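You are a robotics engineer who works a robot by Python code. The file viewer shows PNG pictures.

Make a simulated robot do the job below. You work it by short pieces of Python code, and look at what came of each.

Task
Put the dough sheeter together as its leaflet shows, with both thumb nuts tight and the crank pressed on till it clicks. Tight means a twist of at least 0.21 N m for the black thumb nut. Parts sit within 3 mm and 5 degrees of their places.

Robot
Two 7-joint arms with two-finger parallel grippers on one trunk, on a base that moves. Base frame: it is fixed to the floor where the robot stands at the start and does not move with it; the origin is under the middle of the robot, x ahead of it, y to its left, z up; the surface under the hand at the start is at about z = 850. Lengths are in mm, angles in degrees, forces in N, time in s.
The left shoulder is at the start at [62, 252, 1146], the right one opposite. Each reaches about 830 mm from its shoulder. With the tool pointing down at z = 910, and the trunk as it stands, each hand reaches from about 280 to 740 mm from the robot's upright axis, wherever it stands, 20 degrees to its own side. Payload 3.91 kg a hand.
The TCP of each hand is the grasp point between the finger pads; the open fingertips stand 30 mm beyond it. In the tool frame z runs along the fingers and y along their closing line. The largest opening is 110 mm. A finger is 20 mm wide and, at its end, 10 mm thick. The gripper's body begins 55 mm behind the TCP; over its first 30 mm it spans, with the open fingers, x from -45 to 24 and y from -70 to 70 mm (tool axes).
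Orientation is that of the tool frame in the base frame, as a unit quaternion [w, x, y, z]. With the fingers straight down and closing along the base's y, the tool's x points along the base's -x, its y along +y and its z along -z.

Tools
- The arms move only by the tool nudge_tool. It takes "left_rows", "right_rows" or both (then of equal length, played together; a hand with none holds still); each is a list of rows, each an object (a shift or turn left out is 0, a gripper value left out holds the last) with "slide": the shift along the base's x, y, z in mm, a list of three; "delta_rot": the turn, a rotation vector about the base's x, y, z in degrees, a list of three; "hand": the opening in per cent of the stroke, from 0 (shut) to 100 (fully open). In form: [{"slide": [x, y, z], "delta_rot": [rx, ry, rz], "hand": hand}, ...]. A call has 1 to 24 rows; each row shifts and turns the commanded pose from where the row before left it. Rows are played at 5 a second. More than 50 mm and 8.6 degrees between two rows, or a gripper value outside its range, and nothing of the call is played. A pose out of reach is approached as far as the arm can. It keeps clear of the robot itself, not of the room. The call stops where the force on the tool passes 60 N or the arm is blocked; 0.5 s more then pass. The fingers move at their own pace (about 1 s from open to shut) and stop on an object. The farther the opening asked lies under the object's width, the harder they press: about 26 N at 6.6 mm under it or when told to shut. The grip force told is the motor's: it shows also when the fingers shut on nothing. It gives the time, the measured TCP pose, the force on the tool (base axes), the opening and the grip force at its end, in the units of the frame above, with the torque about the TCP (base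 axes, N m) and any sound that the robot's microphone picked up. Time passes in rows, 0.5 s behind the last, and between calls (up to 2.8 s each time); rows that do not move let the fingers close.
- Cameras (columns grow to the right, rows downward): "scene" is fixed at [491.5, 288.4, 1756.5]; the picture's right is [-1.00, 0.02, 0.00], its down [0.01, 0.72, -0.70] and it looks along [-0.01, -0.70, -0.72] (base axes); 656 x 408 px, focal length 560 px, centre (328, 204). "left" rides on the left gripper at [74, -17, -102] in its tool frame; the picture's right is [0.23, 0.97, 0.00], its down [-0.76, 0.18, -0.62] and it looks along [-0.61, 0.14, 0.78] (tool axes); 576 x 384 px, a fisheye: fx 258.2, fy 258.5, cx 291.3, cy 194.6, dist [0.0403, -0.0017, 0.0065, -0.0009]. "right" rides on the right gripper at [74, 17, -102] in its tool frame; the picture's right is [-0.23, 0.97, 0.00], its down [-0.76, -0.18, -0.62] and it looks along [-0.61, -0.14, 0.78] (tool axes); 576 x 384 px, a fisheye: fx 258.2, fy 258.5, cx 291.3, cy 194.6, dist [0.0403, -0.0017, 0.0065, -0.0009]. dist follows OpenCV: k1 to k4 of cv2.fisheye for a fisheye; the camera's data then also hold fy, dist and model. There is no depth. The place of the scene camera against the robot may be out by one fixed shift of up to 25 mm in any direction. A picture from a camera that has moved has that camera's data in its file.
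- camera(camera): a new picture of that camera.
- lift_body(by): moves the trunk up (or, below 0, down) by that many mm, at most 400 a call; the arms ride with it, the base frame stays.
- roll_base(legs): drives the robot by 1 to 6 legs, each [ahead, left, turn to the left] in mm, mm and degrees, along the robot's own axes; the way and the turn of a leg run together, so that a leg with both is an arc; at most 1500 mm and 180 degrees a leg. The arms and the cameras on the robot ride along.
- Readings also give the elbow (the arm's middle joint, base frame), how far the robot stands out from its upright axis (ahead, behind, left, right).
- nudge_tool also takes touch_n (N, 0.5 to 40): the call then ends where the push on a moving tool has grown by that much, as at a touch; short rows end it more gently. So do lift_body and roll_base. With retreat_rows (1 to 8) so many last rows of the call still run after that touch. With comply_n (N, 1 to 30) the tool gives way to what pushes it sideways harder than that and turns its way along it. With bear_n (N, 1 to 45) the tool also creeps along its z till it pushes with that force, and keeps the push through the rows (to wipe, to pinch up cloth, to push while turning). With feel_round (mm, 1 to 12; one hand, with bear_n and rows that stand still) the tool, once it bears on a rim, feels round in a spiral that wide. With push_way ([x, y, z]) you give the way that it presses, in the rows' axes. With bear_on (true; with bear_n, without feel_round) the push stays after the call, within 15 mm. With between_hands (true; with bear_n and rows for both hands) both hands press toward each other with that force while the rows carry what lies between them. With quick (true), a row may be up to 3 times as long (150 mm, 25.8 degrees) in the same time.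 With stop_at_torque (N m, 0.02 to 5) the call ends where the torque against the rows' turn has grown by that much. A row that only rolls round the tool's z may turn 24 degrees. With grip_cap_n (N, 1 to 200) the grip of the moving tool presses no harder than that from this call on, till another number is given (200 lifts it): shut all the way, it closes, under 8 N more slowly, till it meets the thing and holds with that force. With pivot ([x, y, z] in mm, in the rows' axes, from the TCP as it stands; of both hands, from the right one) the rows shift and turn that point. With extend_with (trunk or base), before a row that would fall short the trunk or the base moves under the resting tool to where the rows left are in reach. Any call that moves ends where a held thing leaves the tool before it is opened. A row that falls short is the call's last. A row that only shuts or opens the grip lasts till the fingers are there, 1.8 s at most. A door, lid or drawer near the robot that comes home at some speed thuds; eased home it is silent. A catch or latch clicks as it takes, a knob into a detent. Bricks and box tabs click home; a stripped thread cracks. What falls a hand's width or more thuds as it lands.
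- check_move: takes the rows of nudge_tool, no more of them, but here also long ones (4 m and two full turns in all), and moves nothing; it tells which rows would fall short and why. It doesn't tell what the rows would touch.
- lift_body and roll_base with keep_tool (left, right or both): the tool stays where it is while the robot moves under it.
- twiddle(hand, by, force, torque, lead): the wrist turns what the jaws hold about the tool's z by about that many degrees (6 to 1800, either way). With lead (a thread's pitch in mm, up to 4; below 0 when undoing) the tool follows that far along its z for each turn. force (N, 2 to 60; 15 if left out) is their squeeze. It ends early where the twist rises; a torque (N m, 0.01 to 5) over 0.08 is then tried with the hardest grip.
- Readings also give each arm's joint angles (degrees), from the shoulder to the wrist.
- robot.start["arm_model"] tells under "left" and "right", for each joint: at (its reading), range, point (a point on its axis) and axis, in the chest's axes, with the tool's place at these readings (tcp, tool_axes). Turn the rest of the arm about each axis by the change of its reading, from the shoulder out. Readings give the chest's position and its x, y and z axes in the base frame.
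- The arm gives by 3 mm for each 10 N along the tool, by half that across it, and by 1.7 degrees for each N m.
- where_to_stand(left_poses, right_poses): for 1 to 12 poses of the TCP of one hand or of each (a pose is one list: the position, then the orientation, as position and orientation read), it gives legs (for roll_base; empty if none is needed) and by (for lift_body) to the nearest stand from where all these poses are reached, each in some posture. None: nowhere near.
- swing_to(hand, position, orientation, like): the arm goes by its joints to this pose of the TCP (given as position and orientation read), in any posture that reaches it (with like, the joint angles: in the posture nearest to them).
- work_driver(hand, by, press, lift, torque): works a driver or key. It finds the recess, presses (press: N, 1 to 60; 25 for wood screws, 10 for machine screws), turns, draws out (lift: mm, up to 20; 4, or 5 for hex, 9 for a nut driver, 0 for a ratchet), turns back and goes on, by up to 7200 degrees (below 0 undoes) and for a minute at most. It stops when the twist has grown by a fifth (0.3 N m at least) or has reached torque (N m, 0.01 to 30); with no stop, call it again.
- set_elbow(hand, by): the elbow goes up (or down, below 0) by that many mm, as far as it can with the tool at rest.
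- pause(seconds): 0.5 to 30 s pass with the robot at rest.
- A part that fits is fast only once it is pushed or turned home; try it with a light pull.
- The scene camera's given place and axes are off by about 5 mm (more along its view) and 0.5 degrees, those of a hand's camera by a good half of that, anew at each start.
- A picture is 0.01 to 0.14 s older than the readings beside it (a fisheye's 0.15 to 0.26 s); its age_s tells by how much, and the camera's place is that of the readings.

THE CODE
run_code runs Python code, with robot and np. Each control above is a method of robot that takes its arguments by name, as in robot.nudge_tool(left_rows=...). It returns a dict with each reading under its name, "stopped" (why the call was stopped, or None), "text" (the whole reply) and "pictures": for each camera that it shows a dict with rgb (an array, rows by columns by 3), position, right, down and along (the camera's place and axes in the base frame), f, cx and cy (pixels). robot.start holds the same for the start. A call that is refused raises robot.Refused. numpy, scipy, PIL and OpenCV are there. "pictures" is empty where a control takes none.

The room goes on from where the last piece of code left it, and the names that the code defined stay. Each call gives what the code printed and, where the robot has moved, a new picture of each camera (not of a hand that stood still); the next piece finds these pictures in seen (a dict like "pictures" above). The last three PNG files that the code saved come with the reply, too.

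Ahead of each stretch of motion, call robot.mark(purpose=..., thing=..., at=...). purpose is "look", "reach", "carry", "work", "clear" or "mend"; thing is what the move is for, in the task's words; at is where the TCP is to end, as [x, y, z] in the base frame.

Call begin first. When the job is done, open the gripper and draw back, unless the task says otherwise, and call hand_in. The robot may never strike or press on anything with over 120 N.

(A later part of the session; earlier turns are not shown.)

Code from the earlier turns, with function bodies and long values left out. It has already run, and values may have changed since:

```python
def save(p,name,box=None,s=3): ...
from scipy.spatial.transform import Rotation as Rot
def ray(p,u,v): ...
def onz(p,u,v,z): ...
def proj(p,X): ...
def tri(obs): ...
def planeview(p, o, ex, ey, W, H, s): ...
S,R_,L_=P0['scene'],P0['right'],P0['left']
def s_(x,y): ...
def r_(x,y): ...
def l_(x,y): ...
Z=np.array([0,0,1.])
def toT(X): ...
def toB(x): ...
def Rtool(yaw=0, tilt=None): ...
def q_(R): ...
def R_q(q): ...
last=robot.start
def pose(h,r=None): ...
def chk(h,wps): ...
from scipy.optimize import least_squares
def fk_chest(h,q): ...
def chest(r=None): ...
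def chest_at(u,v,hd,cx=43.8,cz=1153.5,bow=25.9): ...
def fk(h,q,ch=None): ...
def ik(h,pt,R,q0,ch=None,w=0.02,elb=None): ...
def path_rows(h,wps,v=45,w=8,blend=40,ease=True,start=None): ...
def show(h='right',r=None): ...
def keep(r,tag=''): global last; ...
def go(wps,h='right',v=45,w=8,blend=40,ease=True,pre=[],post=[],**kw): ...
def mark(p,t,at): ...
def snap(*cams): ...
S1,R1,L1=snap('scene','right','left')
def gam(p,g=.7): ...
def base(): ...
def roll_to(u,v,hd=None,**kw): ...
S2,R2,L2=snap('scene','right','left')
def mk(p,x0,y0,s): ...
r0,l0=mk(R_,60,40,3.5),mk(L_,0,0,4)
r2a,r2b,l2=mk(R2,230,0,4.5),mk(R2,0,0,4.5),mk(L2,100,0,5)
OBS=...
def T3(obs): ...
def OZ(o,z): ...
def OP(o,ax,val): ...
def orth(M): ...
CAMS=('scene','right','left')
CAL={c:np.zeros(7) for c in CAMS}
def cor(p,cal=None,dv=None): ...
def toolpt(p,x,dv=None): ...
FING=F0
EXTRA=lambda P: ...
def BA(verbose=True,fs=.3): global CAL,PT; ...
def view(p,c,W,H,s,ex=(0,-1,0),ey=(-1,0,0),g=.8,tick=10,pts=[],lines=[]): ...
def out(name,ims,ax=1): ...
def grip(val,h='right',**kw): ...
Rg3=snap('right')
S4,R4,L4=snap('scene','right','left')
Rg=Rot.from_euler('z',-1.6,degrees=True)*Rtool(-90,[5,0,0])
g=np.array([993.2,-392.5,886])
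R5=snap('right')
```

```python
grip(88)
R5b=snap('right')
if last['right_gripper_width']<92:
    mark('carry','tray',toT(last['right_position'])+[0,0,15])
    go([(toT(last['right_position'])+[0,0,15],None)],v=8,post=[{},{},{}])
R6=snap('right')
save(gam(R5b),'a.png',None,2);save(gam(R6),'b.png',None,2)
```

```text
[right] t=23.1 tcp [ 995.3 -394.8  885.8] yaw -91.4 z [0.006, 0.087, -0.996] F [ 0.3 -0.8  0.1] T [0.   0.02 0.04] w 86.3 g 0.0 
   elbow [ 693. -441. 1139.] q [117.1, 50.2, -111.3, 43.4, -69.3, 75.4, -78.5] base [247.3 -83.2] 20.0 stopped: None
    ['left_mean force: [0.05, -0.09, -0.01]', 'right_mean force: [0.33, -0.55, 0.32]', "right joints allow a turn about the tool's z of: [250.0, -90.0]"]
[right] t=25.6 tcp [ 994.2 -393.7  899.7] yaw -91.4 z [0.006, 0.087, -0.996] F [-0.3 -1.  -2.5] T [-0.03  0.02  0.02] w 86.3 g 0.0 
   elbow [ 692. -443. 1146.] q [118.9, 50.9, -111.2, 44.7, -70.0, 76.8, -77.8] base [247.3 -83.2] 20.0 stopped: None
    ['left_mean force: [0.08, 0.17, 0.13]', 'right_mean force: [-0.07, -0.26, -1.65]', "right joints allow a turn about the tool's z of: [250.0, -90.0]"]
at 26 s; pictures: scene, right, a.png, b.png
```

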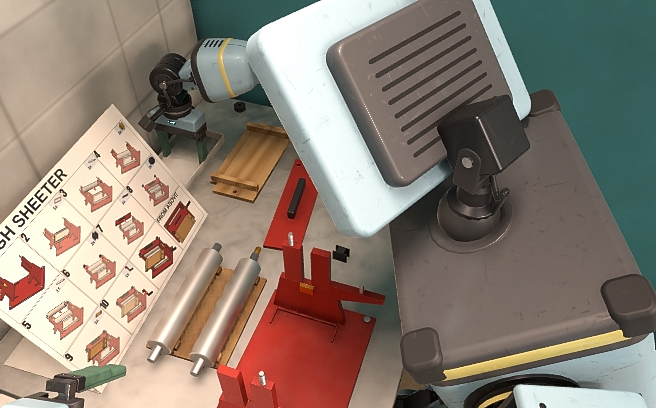

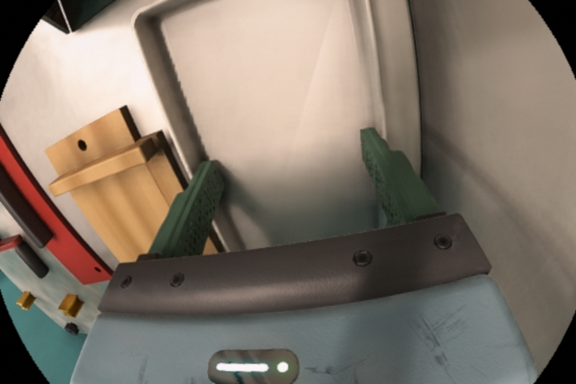

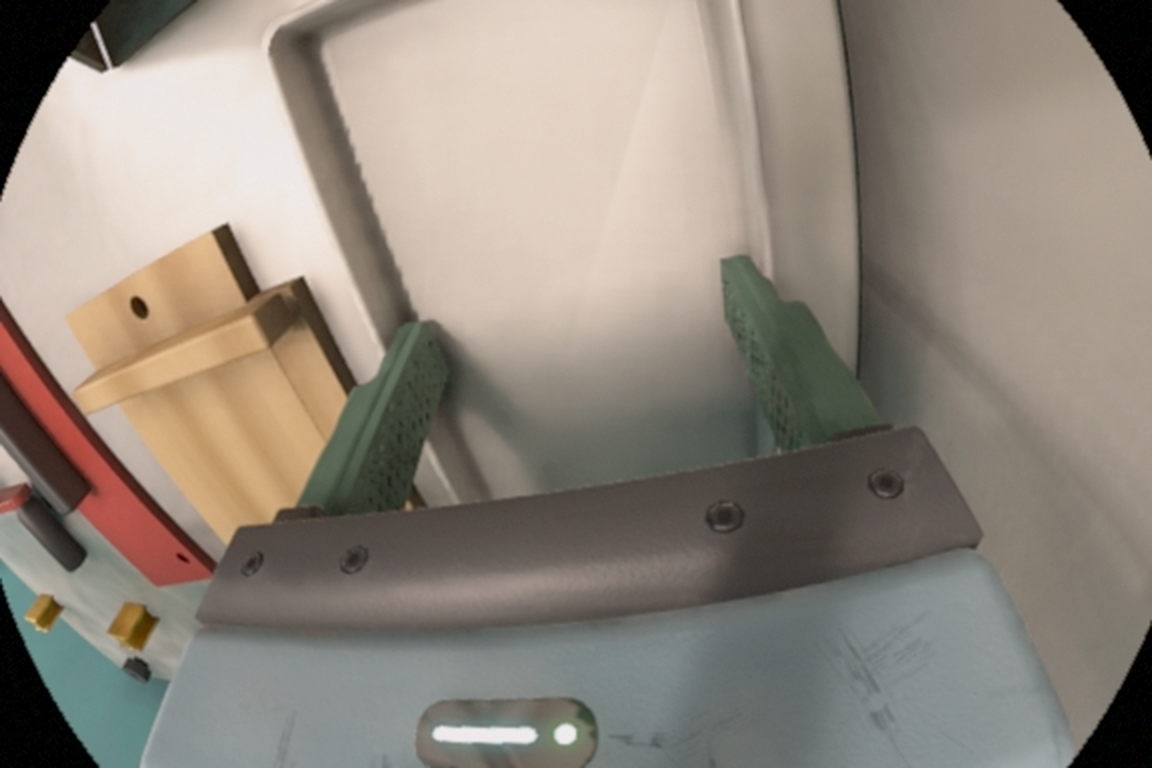

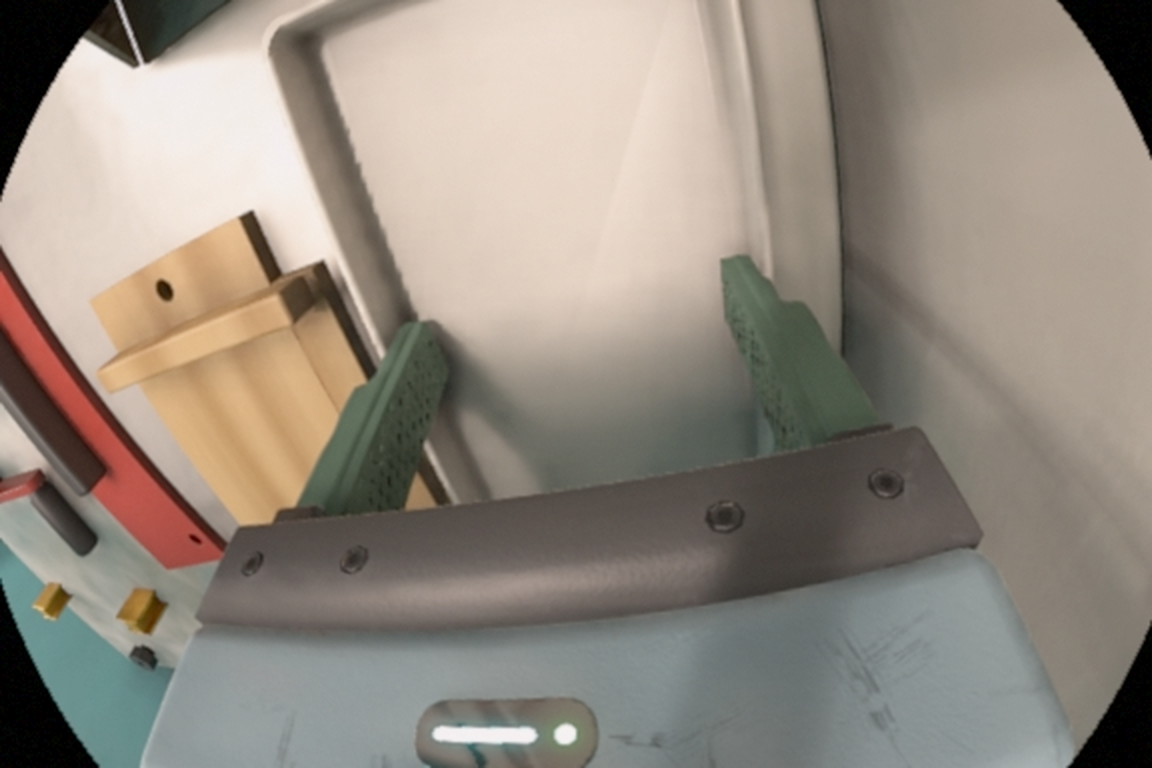

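```python
out('a.png',view(R5b,(993,-370,870),180,140,6))
Rt=Rtool(-90,[5,0,0])
mark('carry','tray',(581.3,10,1118))
go([((985,-398,965),None),((860,-370,1100),None),((680,-130,1135),Rt),((581.3,10,1125),Rt)],v=36,blend=90)
S7,R7=snap('scene','right')
save(gam(R7),'b.png',None,2.5)
save(gam(S7,.9),'c.png',(160,150,400,408),5)
```

```text
[right] t=32.3 tcp [ 581.8   10.7 1125.2] yaw -90.1 z [-0.002, 0.087, -0.996] F [-0.3 -0.4 -1.7] T [ 0.01 -0.05  0.04] w 86.3 g 0.1 
   elbow [ 672. -301. 1324.] q [150.9, 22.4, -93.6, 116.7, -58.5, 80.2, 22.2] base [247.3 -83.2] 20.0 stopped: None
    ["right joints allow a turn about the tool's z of: [160.0, -200.0]"]
at 34 s; pictures: scene, right, a.png, b.png, c.png
```

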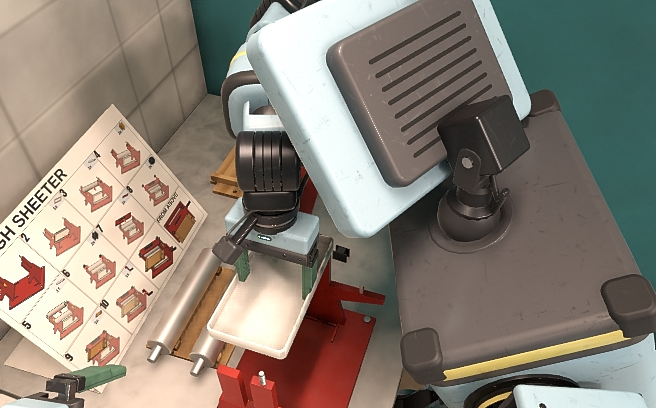

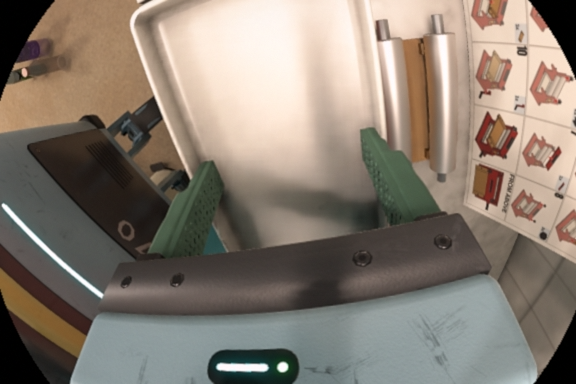

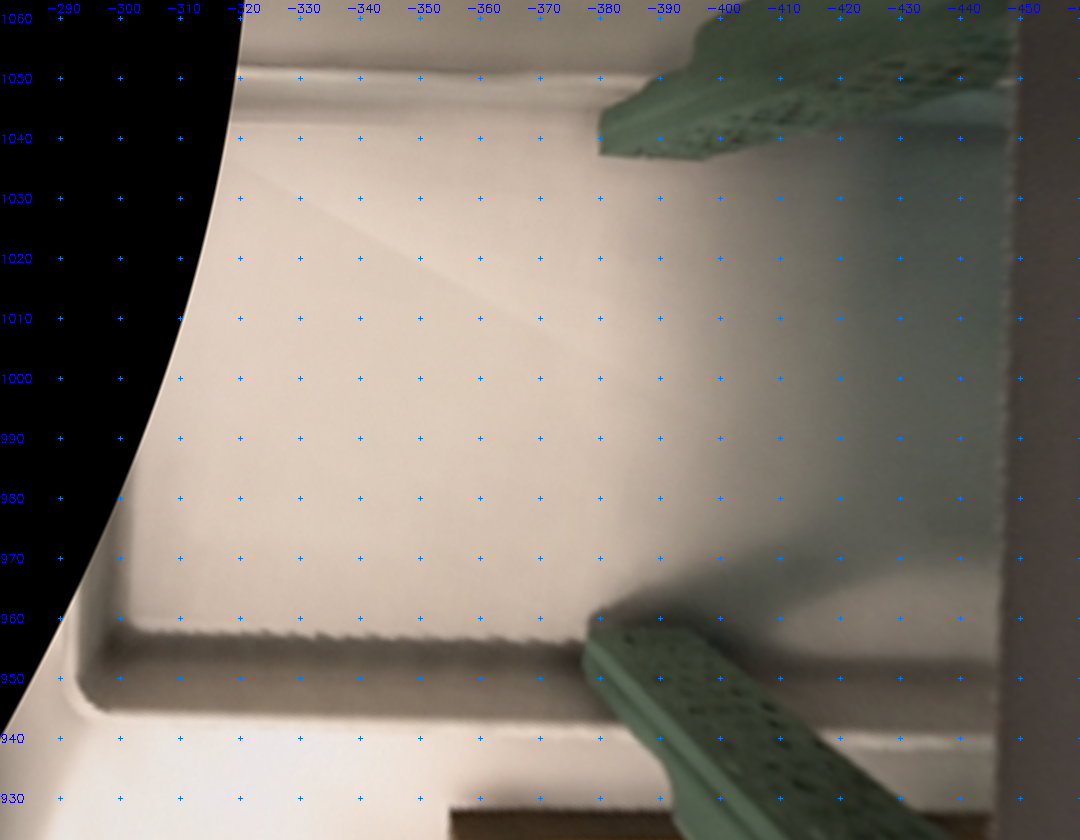

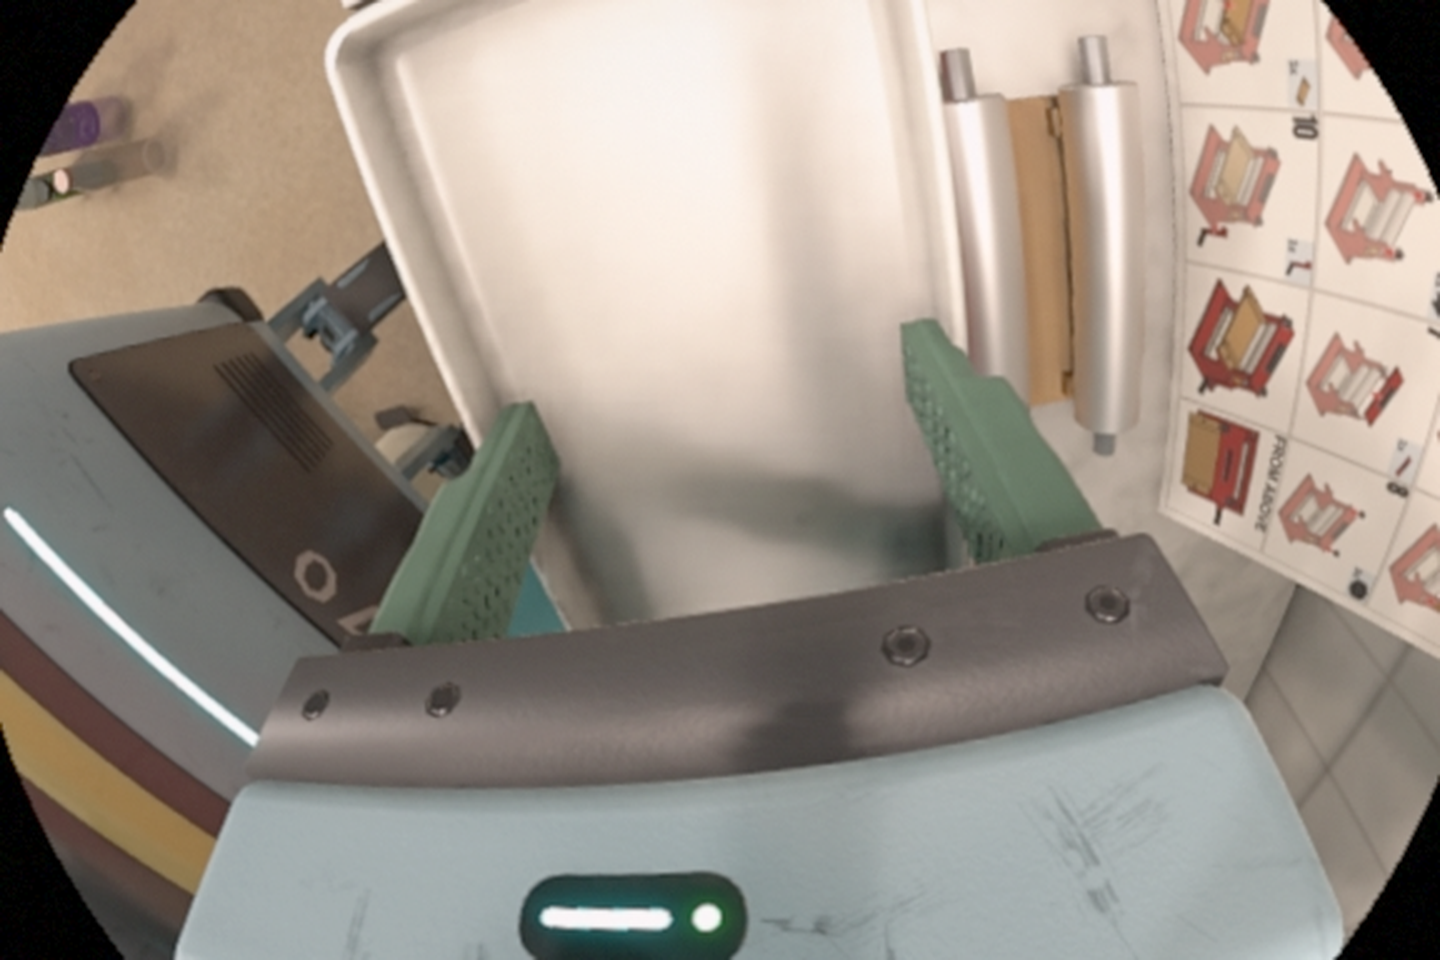

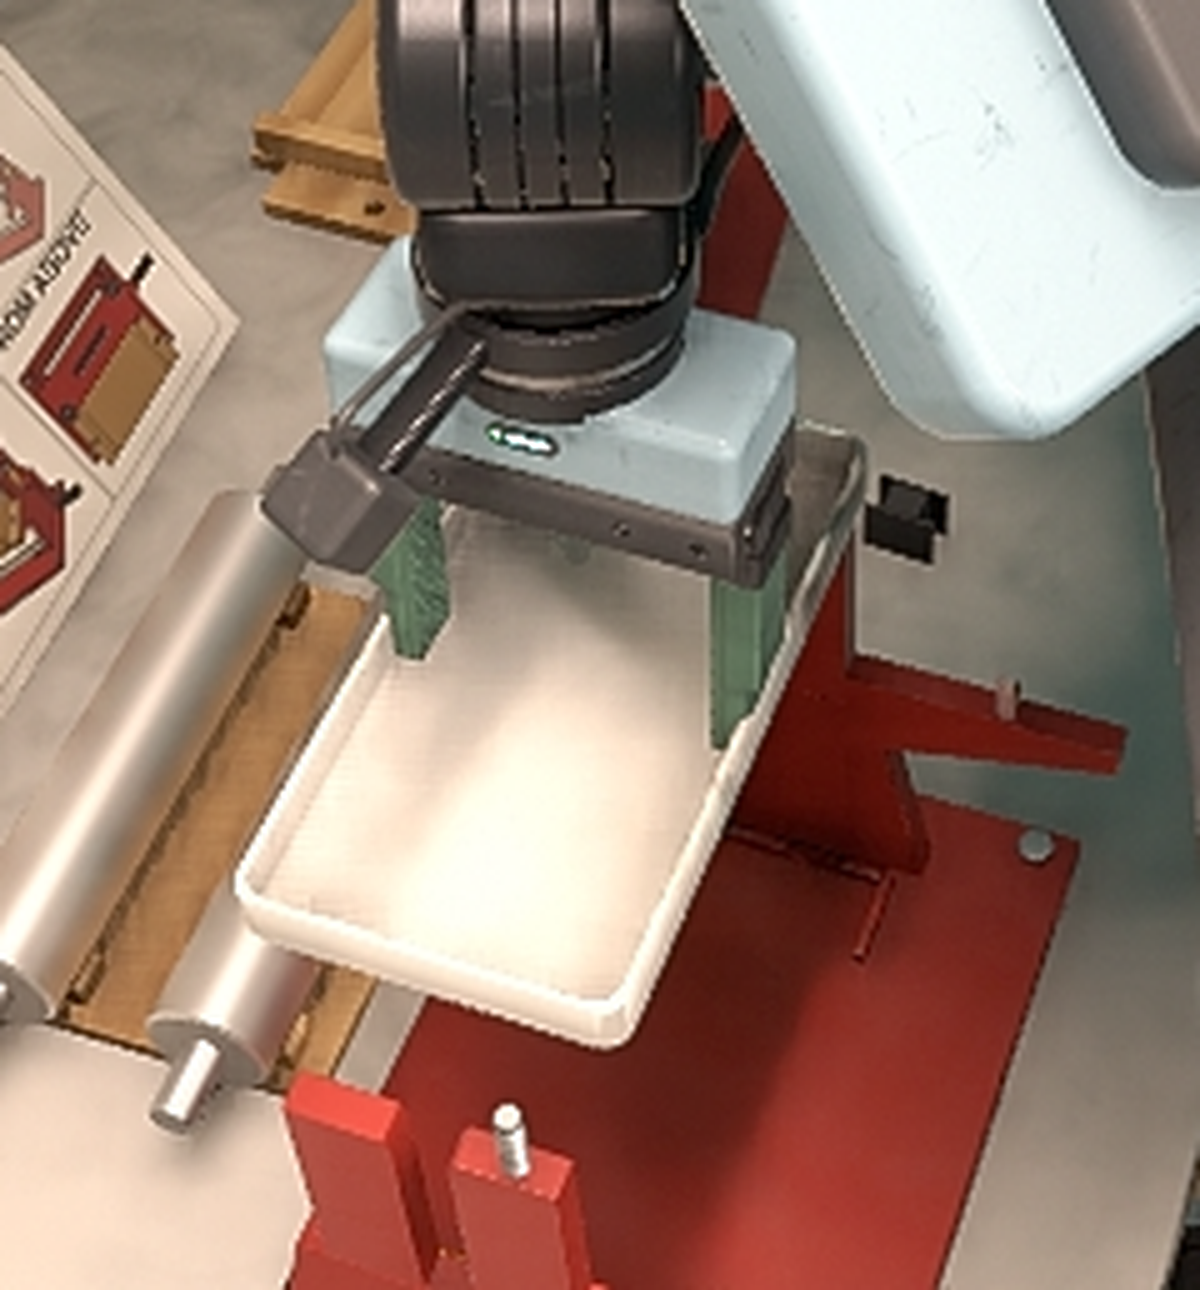

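```python
def clear(el,wr):
    obs=[(607.5,-102,1069),(555.5,130,1069)]+[(u,v,1045) for u in (541,556,571,592,621) for v in (-96,-108)]
    best=1e9
    for s in np.linspace(0,.8,25):
        c=wr+(el-wr)*s;r=45 if s<.16 else 58
        best=min(best,min(np.linalg.norm(c-np.array(o))-r for o in obs))
    return best
def swivels(pt,R,ch,h='right'):
    c,C=ch;Sh=toT(c+C@np.array([20,-252 if h=='right' else 252,0]));W=np.array(pt)-190*toT(R.apply([0,0,1]))
    d=np.linalg.norm(W-Sh);a=(334**2-308**2+d*d)/(2*d);r=np.sqrt(334**2-a*a);n=(W-Sh)/d;o=np.cross(n,Z);o/=np.linalg.norm(o);up=np.cross(o,n)
    if h=='left':o=-o
    return [(sw,Sh+a*n+r*(o*np.cos(np.radians(sw))+up*np.sin(np.radians(sw))),W) for sw in (0,10,20,30,40,50)]
for sw,el,W in swivels((581.8,10.7,1125),Rt,chest()):print(sw,el.round())
for ch in (chest(),chest_at(136,6,5)):
    for sw,el,W in swivels((581.3,10,893),Rt,ch):print(sw,el.round(),round(clear(el,W)))
out('a.png',view(S7,(581,14,1109.4),240,140,5))
```

```text
0 [ 710. -275. 1239.]
10 [ 696. -290. 1279.]
20 [ 676. -299. 1317.]
30 [ 651. -303. 1353.]
40 [ 621. -303. 1386.]
50 [ 587. -297. 1414.]
0 [ 722. -279. 1109.] -28
10 [ 723. -270. 1155.] -16
20 [ 718. -257. 1199.] -4
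30 [ 705. -240. 1241.] 7
40 [ 686. -220. 1278.] 17
50 [ 662. -197. 1311.] 25
0 [ 544. -311. 1111.] -15
10 [ 547. -305. 1151.] -8
20 [ 546. -293. 1191.] 0
30 [ 541. -275. 1227.] 10
40 [ 532. -253. 1261.] 18
50 [ 520. -226. 1289.] 26
at 34 s; pictures: a.png
```

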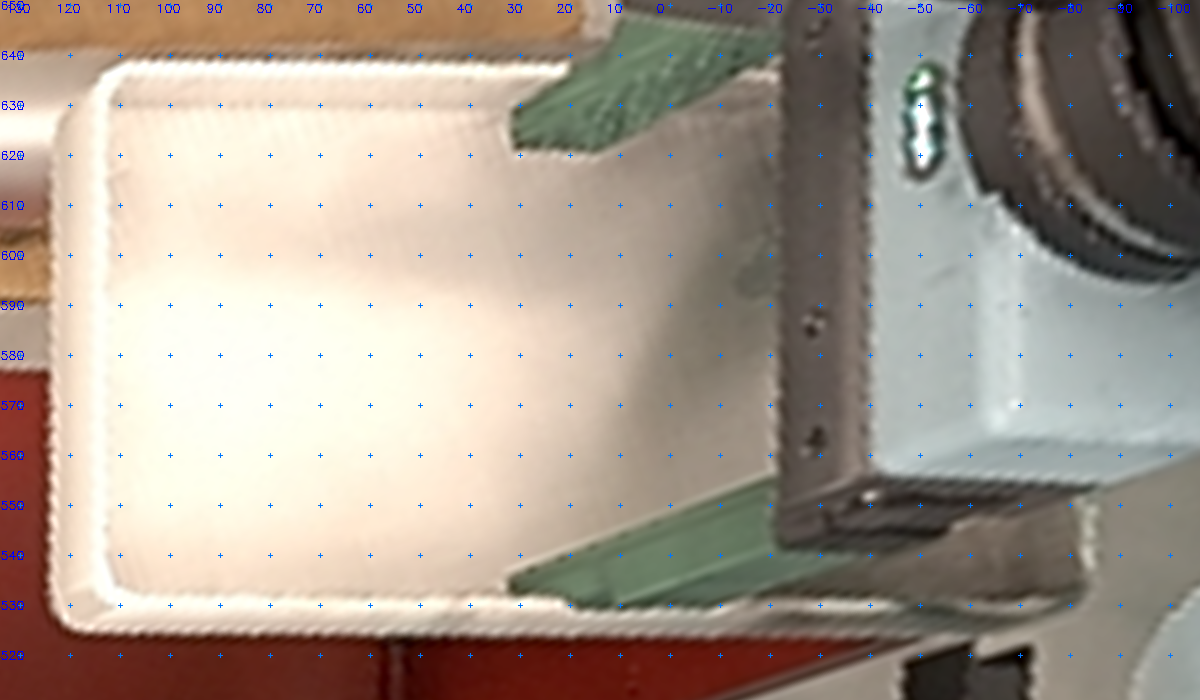

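```python
save(gam(S7,.7),'a.png',(205,205,335,315),11)
save(gam(R7,.9),'b.png',(360,0,576,230),6)
save(gam(R7,.7),'c.png',(100,200,500,320),4)
```

```text
at 34 s; pictures: a.png, b.png, c.png
```

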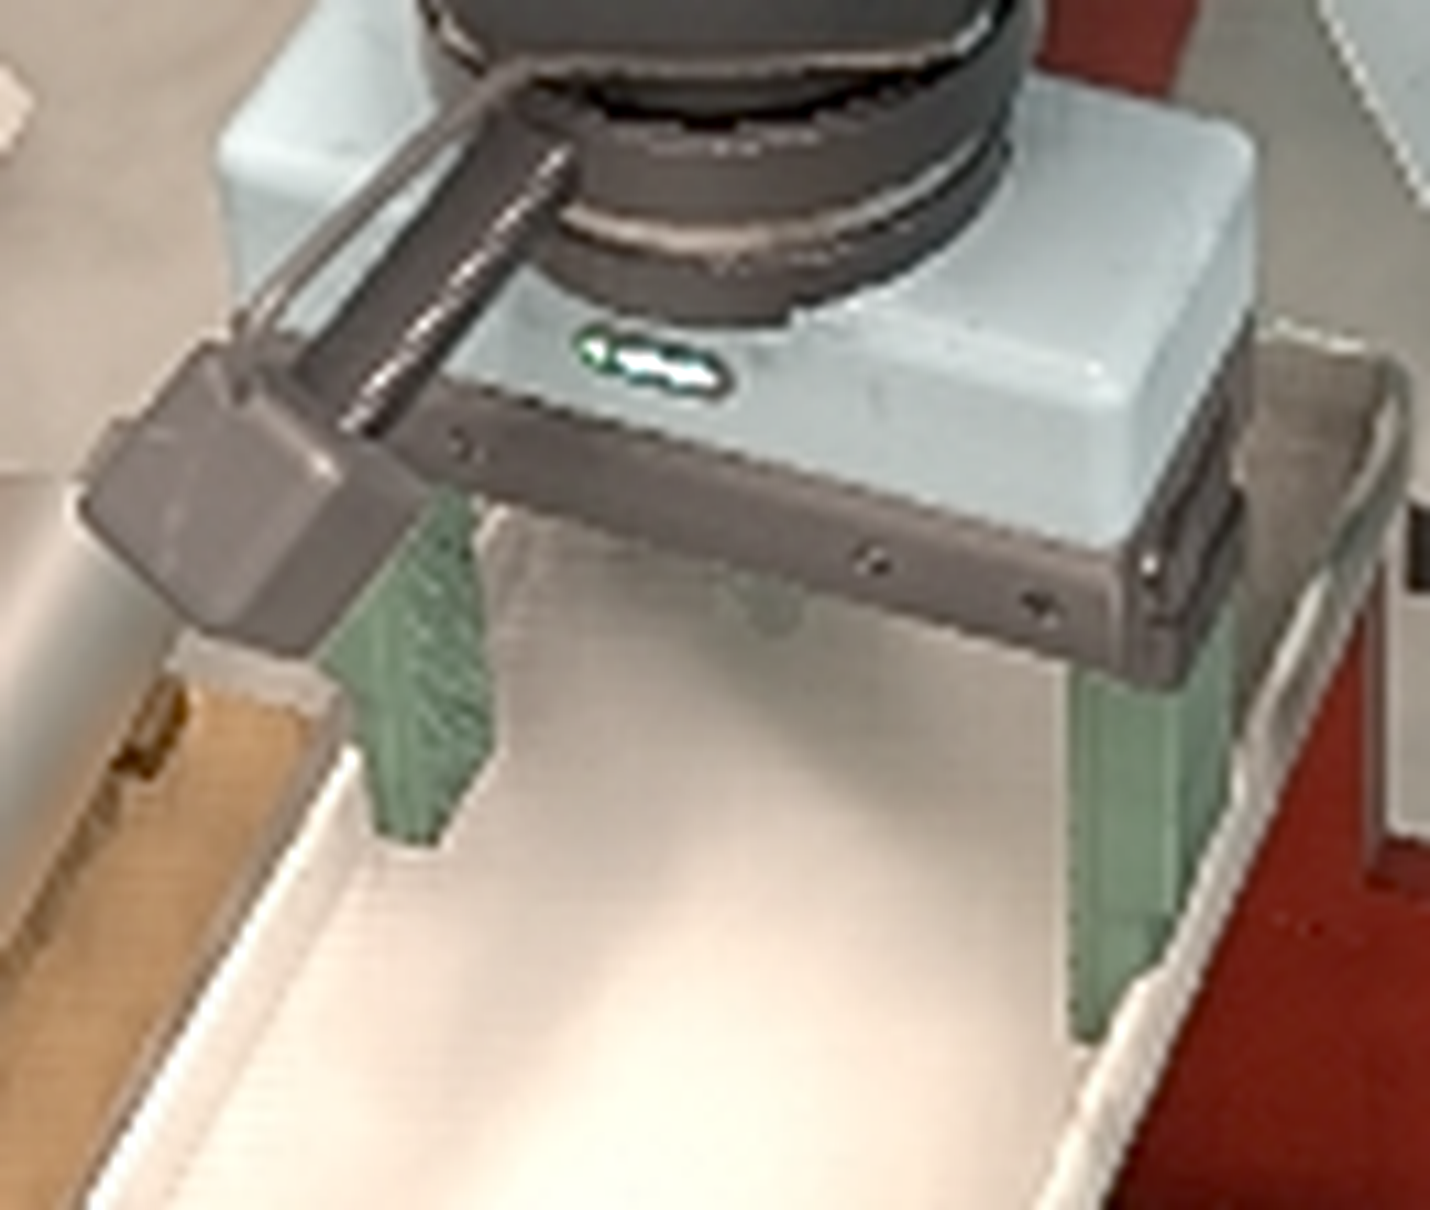

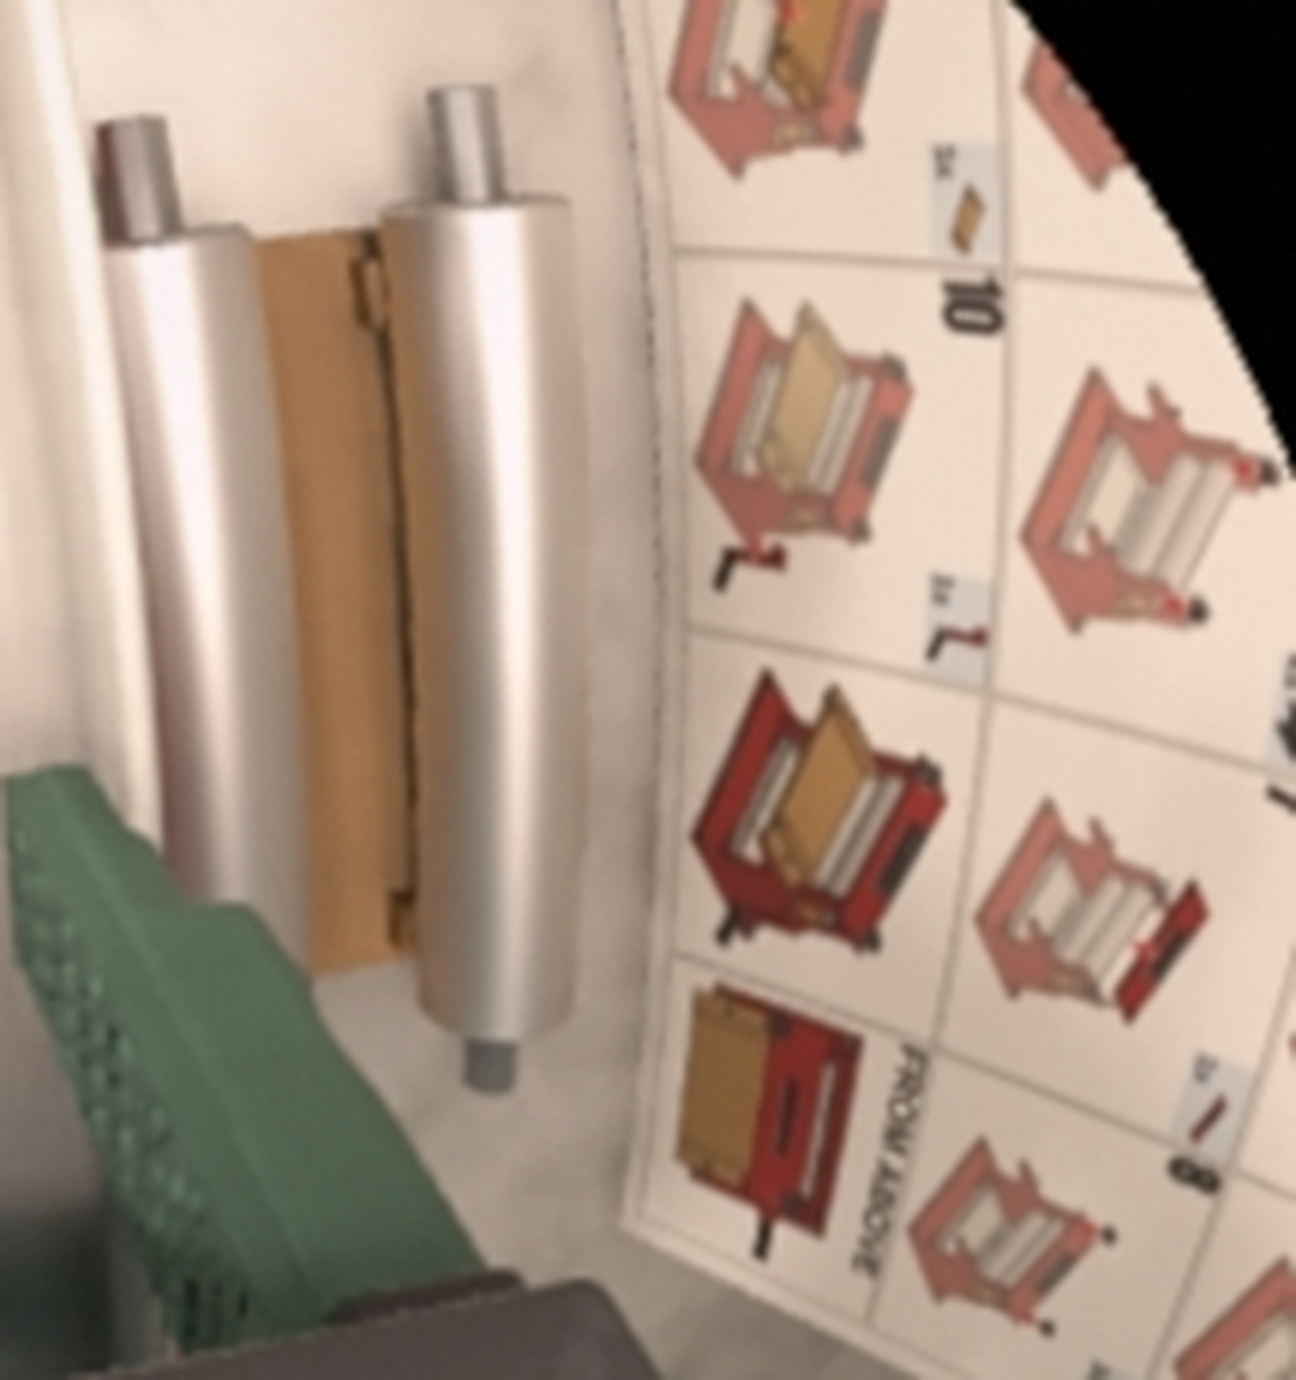

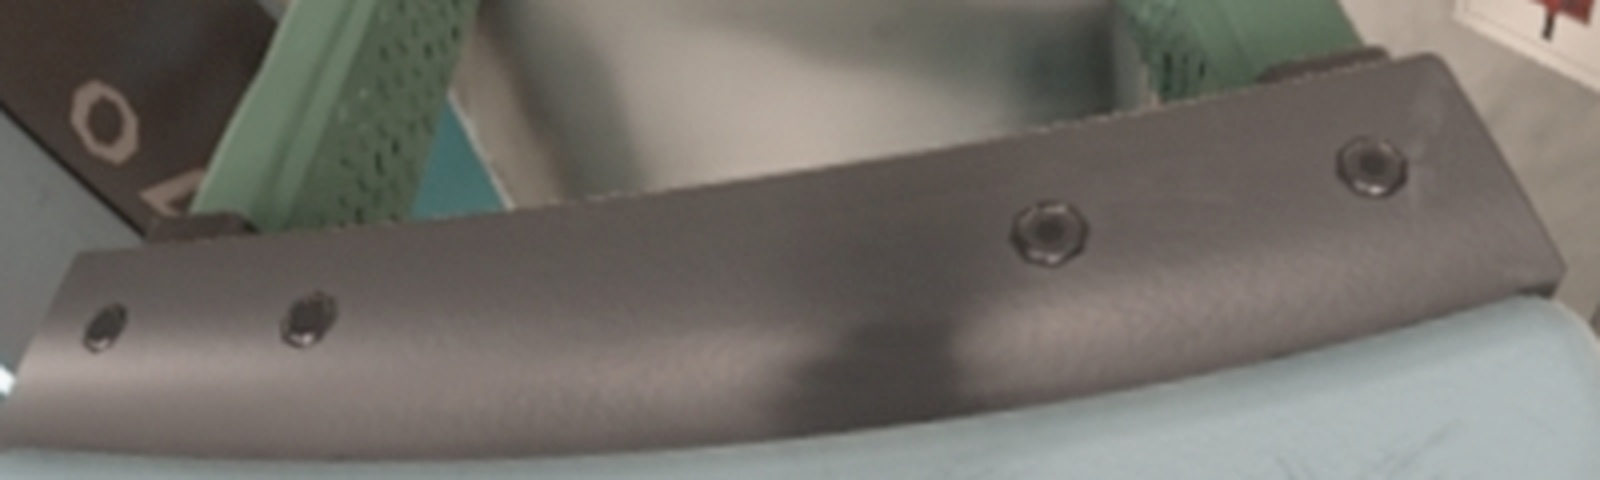

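```python
se=mk(S1,0,90,5);r7=mk(R7,360,0,6);r7c=mk(R7,100,200,4);s7=mk(S7,205,205,11);s2=mk(S2,165,0,10);l2c=mk(L2,0,50,10)
OBS.update({'lf c':[se(1037,622),r7(622,1222),l2(449,523),l0(274,626)],
'lf b1':[se(661,1222),r7(674,252),l2(773,812)],'lf b2':[se(795,997),r7(690,627),l2(644,704)],'lf b3':[se(915,800),r7(673,956),l2(537,613)],
'lf m1':[se(492,1078),r7(1012,269)],'lf m2':[se(645,857),r7(990,695)],'lf m3':[se(776,662),r7(937,1049)],'lf m4':[se(893,487),r7(872,1324)]})
OBS['roller1 L'].append(r7(131,122));OBS['roller2 L'].append(r7(461,90))
fg=lambda sx,sy,w:(lambda t:[sx*t[0],sy*w/2,t[1]])
sc_=lambda i:(lambda t:[t[2],[-t[5],-t[4],t[4],t[5]][i],t[3]])
TOBS=[(o,o[0],fg(sx,sy,110)) for h in FING for o,sx,sy in FING[h]]
TOBS+=[(r7c(*xy),R7,sc_(i)) for i,xy in enumerate([(105,328),(309,319),(1050,232),(1372,166)])]
TOBS+=[(l0(496,899),L_,sc_(0)),(l0(822,968),L_,sc_(1))]
l0c=mk(L_,276,0,3.5);TOBS+=[(l0c(441,941),L_,sc_(2)),(l0c(631,953),L_,sc_(3))]
TOBS+=[(s7(1040,604),R7,sc_(0)),(s7(874,561),R7,sc_(1)),(s7(465,449),R7,sc_(2)),(s7(438,845),R7,fg(1,1,86.3)),(s7(497,747),R7,fg(-1,1,86.3)),(s7(1070,1040),R7,fg(1,-1,86.3))]
TOBS+=[(s2(742,539),R2,sc_(0)),(s2(645,521),R2,sc_(1)),(s2(411,476),R2,sc_(2)),(l2c(713,272),R2,sc_(0)),(l2c(715,343),R2,sc_(1)),(l2c(717,516),R2,sc_(2)),(l2c(717,585),R2,sc_(3))]
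TP=np.array([9,28,24,-62,30,55.])
def BA(verbose=True,fs=.5,only=None):
    global CAL,PT,TP
    names=list(OBS);X0=np.concatenate([T3(OBS[n])[0] for n in names])
    views={}
    for i,n in enumerate(names):
        for p,u,v in OBS[n]:views.setdefault(id(p),[p,[],[]]);views[id(p)][1].append(i);views[id(p)][2].append((u,v))
    vi={k:i for i,k in enumerate(views)};views=list(views.values());nv=len(views);o=27+6*nv;z6=np.zeros(6)
    def f(x):
        cal={c:x[7*i:7*i+7] for i,c in enumerate(CAMS)};t=x[21:27];D=x[27:o].reshape(-1,6);X=x[o:].reshape(-1,3);e=[];cc={}
        dv=lambda p:D[vi[id(p)]] if id(p) in vi else z6
        def C(p):
            if id(p) not in cc:cc[id(p)]=cor(p,cal,dv(p))
            return cc[id(p)]
        for (p,u,v),ph,fn in TOBS:e.append((proj(C(p),toolpt(ph,fn(t),dv(ph)))-[u,v])/.5)
        for (p,ii,uv) in views:e.append(((proj(C(p),X[ii])-np.array(uv))/p.get('sg',.4)).ravel())
        e+=[x[:7]/[15,15,15,.5,.5,.5,fs],x[7:14]/[3,3,6,.35,.35,.35,fs],x[14:21]/[3,3,6,.35,.35,.35,fs],(t-[9.5,29.5,24,-62,30,55])/[1,1,2,5,9,9],(D/[.4,.4,.4,.08,.08,.08]).ravel(),EXTRA(dict(zip(names,X)))]
        return np.concatenate(e)
    s=least_squares(f,np.concatenate([CAL[c] for c in CAMS]+[TP,np.zeros(6*nv),X0]),loss='soft_l1',f_scale=1.5,max_nfev=20)
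    CAL={c:s.x[7*i:7*i+7] for i,c in enumerate(CAMS)};PT=dict(zip(names,s.x[o:].reshape(-1,3)));TP=s.x[21:27]
    for v,d in zip(views,s.x[27:o].reshape(-1,6)):v[0]['dv']=d
    print(CAL,TP,'rms',np.sqrt(np.mean(s.fun**2)),'\ntool',s.fun[:2*len(TOBS)].round(1));print(s.x[27:o].reshape(-1,6))
    if verbose:
        for n in names:
            if only is None or n.startswith(only):print(n,PT[n].round(1),[round(float(np.linalg.norm(proj(cor(p),PT[n])-[u,v])),1) for p,u,v in OBS[n]])
BA(only=('bolt','stud','pin','RF','LB','guide','roller','tab','lf'))
out('a.png',view(S7,(581,14,1109.4),240,140,5))
out('b.png',[view(p,(580,14,861),260,140,5) for p in (L_,S1)],0)
```

```text
{'scene': array([ 3.65, -0.51, 22.08, -0.65,  0.13,  0.13, -0.39]), 'right': array([ 2.99, -0.9 ,  1.85, -0.05, -0.12, -0.01, -0.13]), 'left': array([-0.23,  3.39,  4.58,  0.02,  0.21, -0.04, -0.24])} [  9.08  28.45  22.21 -63.45  25.08  45.7 ] rms 0.793329307891464 
tool [-0.1 -0.2  0.4  1.4  0.6  0.   0.5 -0.7  2.4  1.4 -0.1 -0.8 -0.2 -0.   0.2 -0.4 -0.5  0.1 -0.4  0.1  0.1 -0.1 -0.2 -0.  -0.1  0.3  0.3 -0.2 -0.6
  0.   0.5  0.2 -0.1 -0.4  1.1 -0.  -0.4  0.3 -0.3 -0.2 -0.5 -2.   0.3  0.1 -0.1  0.  -0.8  0.2 -0.   0.1 -0.5  0.4 -0.5 -0.1 -0.  -0.5]
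[[ 0.   -0.    0.   -0.    0.    0.  ]
 [ 0.22  0.03 -0.36  0.06 -0.04 -0.05]
 [-0.56 -0.03  0.16 -0.    0.15  0.02]
 [-0.01 -1.27  0.11 -0.03 -0.05  0.02]
 [-1.67  0.19 -0.13 -0.03  0.01 -0.08]
 [ 0.19 -0.2   0.38 -0.06 -0.02  0.01]
 [ 0.19  0.32 -0.06  0.07 -0.01  0.  ]
 [ 0.63  0.26 -0.14 -0.   -0.05  0.01]]
tab FR [ 388.6 -667.4  849.4] [0.2, 0.4, 0.3, 0.3]
tab BR [1087.  -675.4  846.5] [0.2, 0.3, 0.2, 0.4]
bolt NR [ 475.  -120.   864.3] [0.1, 0.1, 0.2, 0.3]
bolt NL [475.9 147.8 864. ] [0.3, 0.2, 0.1]
bolt FL [645.9 146.8 862.3] [0.1, 0.0]
stud R [ 607.3 -103.1 1068.9] [0.1, 0.3, 0.2, 0.6, 0.4]
stud L [ 555.6  129.3 1069. ] [0.2, 0.9, 0.5]
pin R [ 485.4 -101.4  985.9] [0.2, 0.6, 0.7, 0.6]
pin L [485.4 130.4 986.4] [0.8, 0.0, 0.5]
RF in front [ 540.9  -97.  1045.5] [0.8, 0.6, 0.5, 0.0]
RF in back [ 570.3  -95.  1045.6] [0.3, 0.3, 0.6, 0.1]
RF out front [ 541.7 -108.  1045.4] [0.5, 1.0, 0.3, 0.4]
RF out back [ 570.5 -106.5 1045.8] [0.8, 0.7, 0.3, 0.2]
LB out back [ 620.9  135.5 1044.9] [0.6, 0.2, 0.1, 0.3]
LB out front [ 591.2  134.  1043.6] [0.3, 1.3, 0.0, 0.6]
LB in back [ 620.8  124.9 1045.6] [0.6, 0.3, 0.4, 0.2]
LB in front [ 592.   123.1 1044. ] [0.9, 0.9, 0.3, 1.0]
guide RB [638.6 -57.  862.6] [0.4, 0.2, 0.4, 0.5]
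guide RF [521.1 -57.1 862. ] [0.5, 0.4, 0.1, 0.3]
roller1 L [712.9  84.  882.7] [0.4, 0.3, 0.8, 0.0]
roller2 L [791.5  85.6 884. ] [1.2, 0.4, 0.4, 0.3]
lf c [ 874.4 -265.3  853.8] [0.2, 0.8, 0.4, 0.3]
lf b1 [861.4  45.4 863.6] [0.1, 0.6, 0.8]
lf b2 [866.8 -54.7 863.2] [0.2, 0.3, 0.5]
lf b3 [ 874.3 -158.8  858.2] [0.3, 0.2, 0.3]
lf m1 [903.6  48.1 938.5] [0.1, 0.1]
lf m2 [908.6 -52.2 937.3] [0.6, 0.4]
lf m3 [ 912.3 -150.6  939. ] [1.0, 0.6]
lf m4 [ 912.4 -243.6  944.7] [0.2, 0.2]
at 34 s; pictures: a.png, b.png
```

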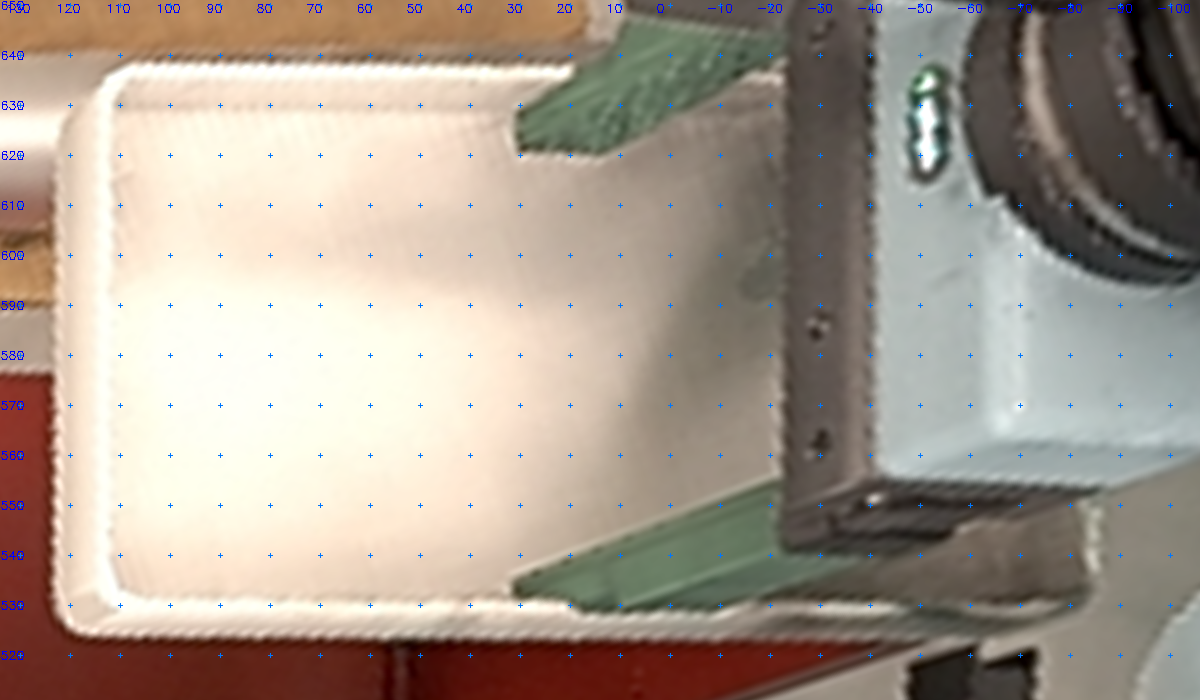

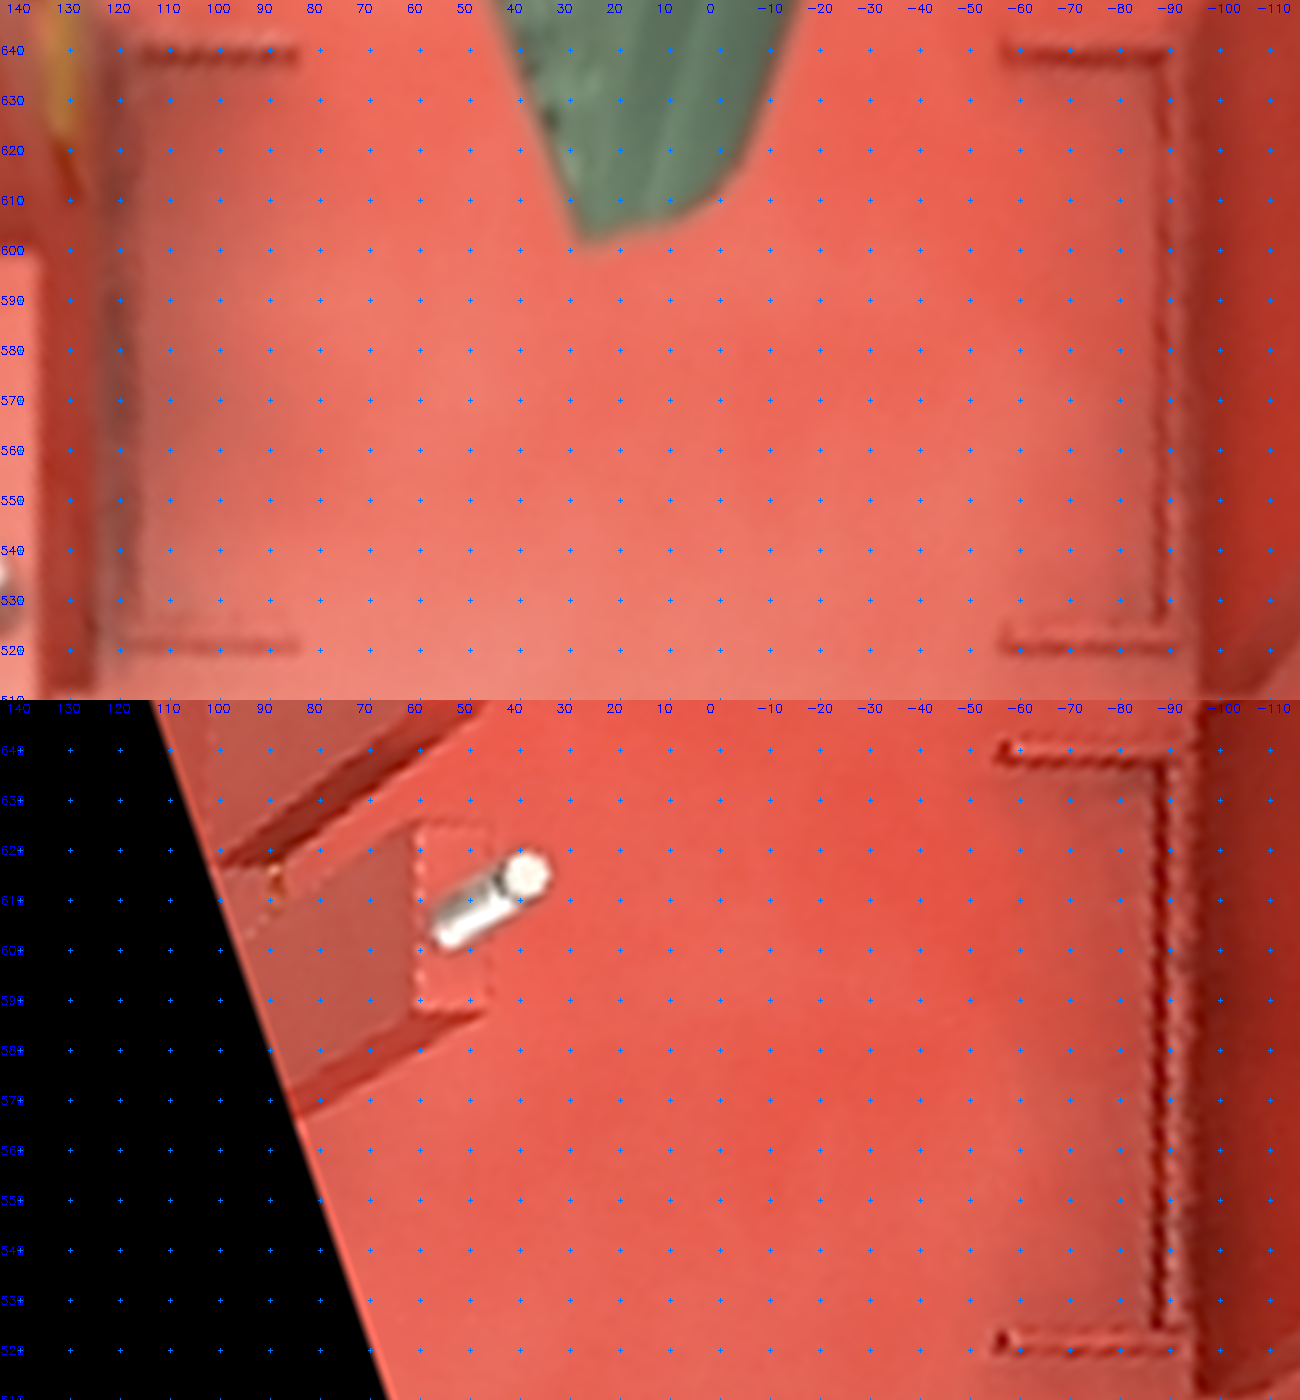

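```python
mark('carry','tray',(580.7,9.8,894))
go([((580.7,9.8,935),Rt)],v=28)
def wrist(h='right'):p,R=pose(h);return toT(p-190*R.apply([0,0,1]))
print(clear(toT(last['right_elbow']),wrist()))
S8,R8,L8=snap('scene','right','left')
save(gam(R8),'a.png',None,2.5)
save(gam(L8),'b.png',(0,0,400,200),3.5)
save(gam(S8,.9),'c.png',(160,150,400,408),5)
```

```text
[right] t=36.8 tcp [580.4   9.5 935.3] yaw -90.1 z [-0.001, 0.089, -0.996] F [-0.4 -0.3 -2.3] T [-0.    0.03 -0.02] w 86.3 g 0.1 
   elbow [ 709. -262. 1241.] q [135.3, 17.9, -111.8, 125.6, -86.4, 62.7, 34.3] base [247.3 -83.2] 20.0 stopped: None
    ["right joints allow a turn about the tool's z of: [140.0, -200.0]"]
32.067796754517346
at 38 s; pictures: scene, right, a.png, b.png, c.png
```

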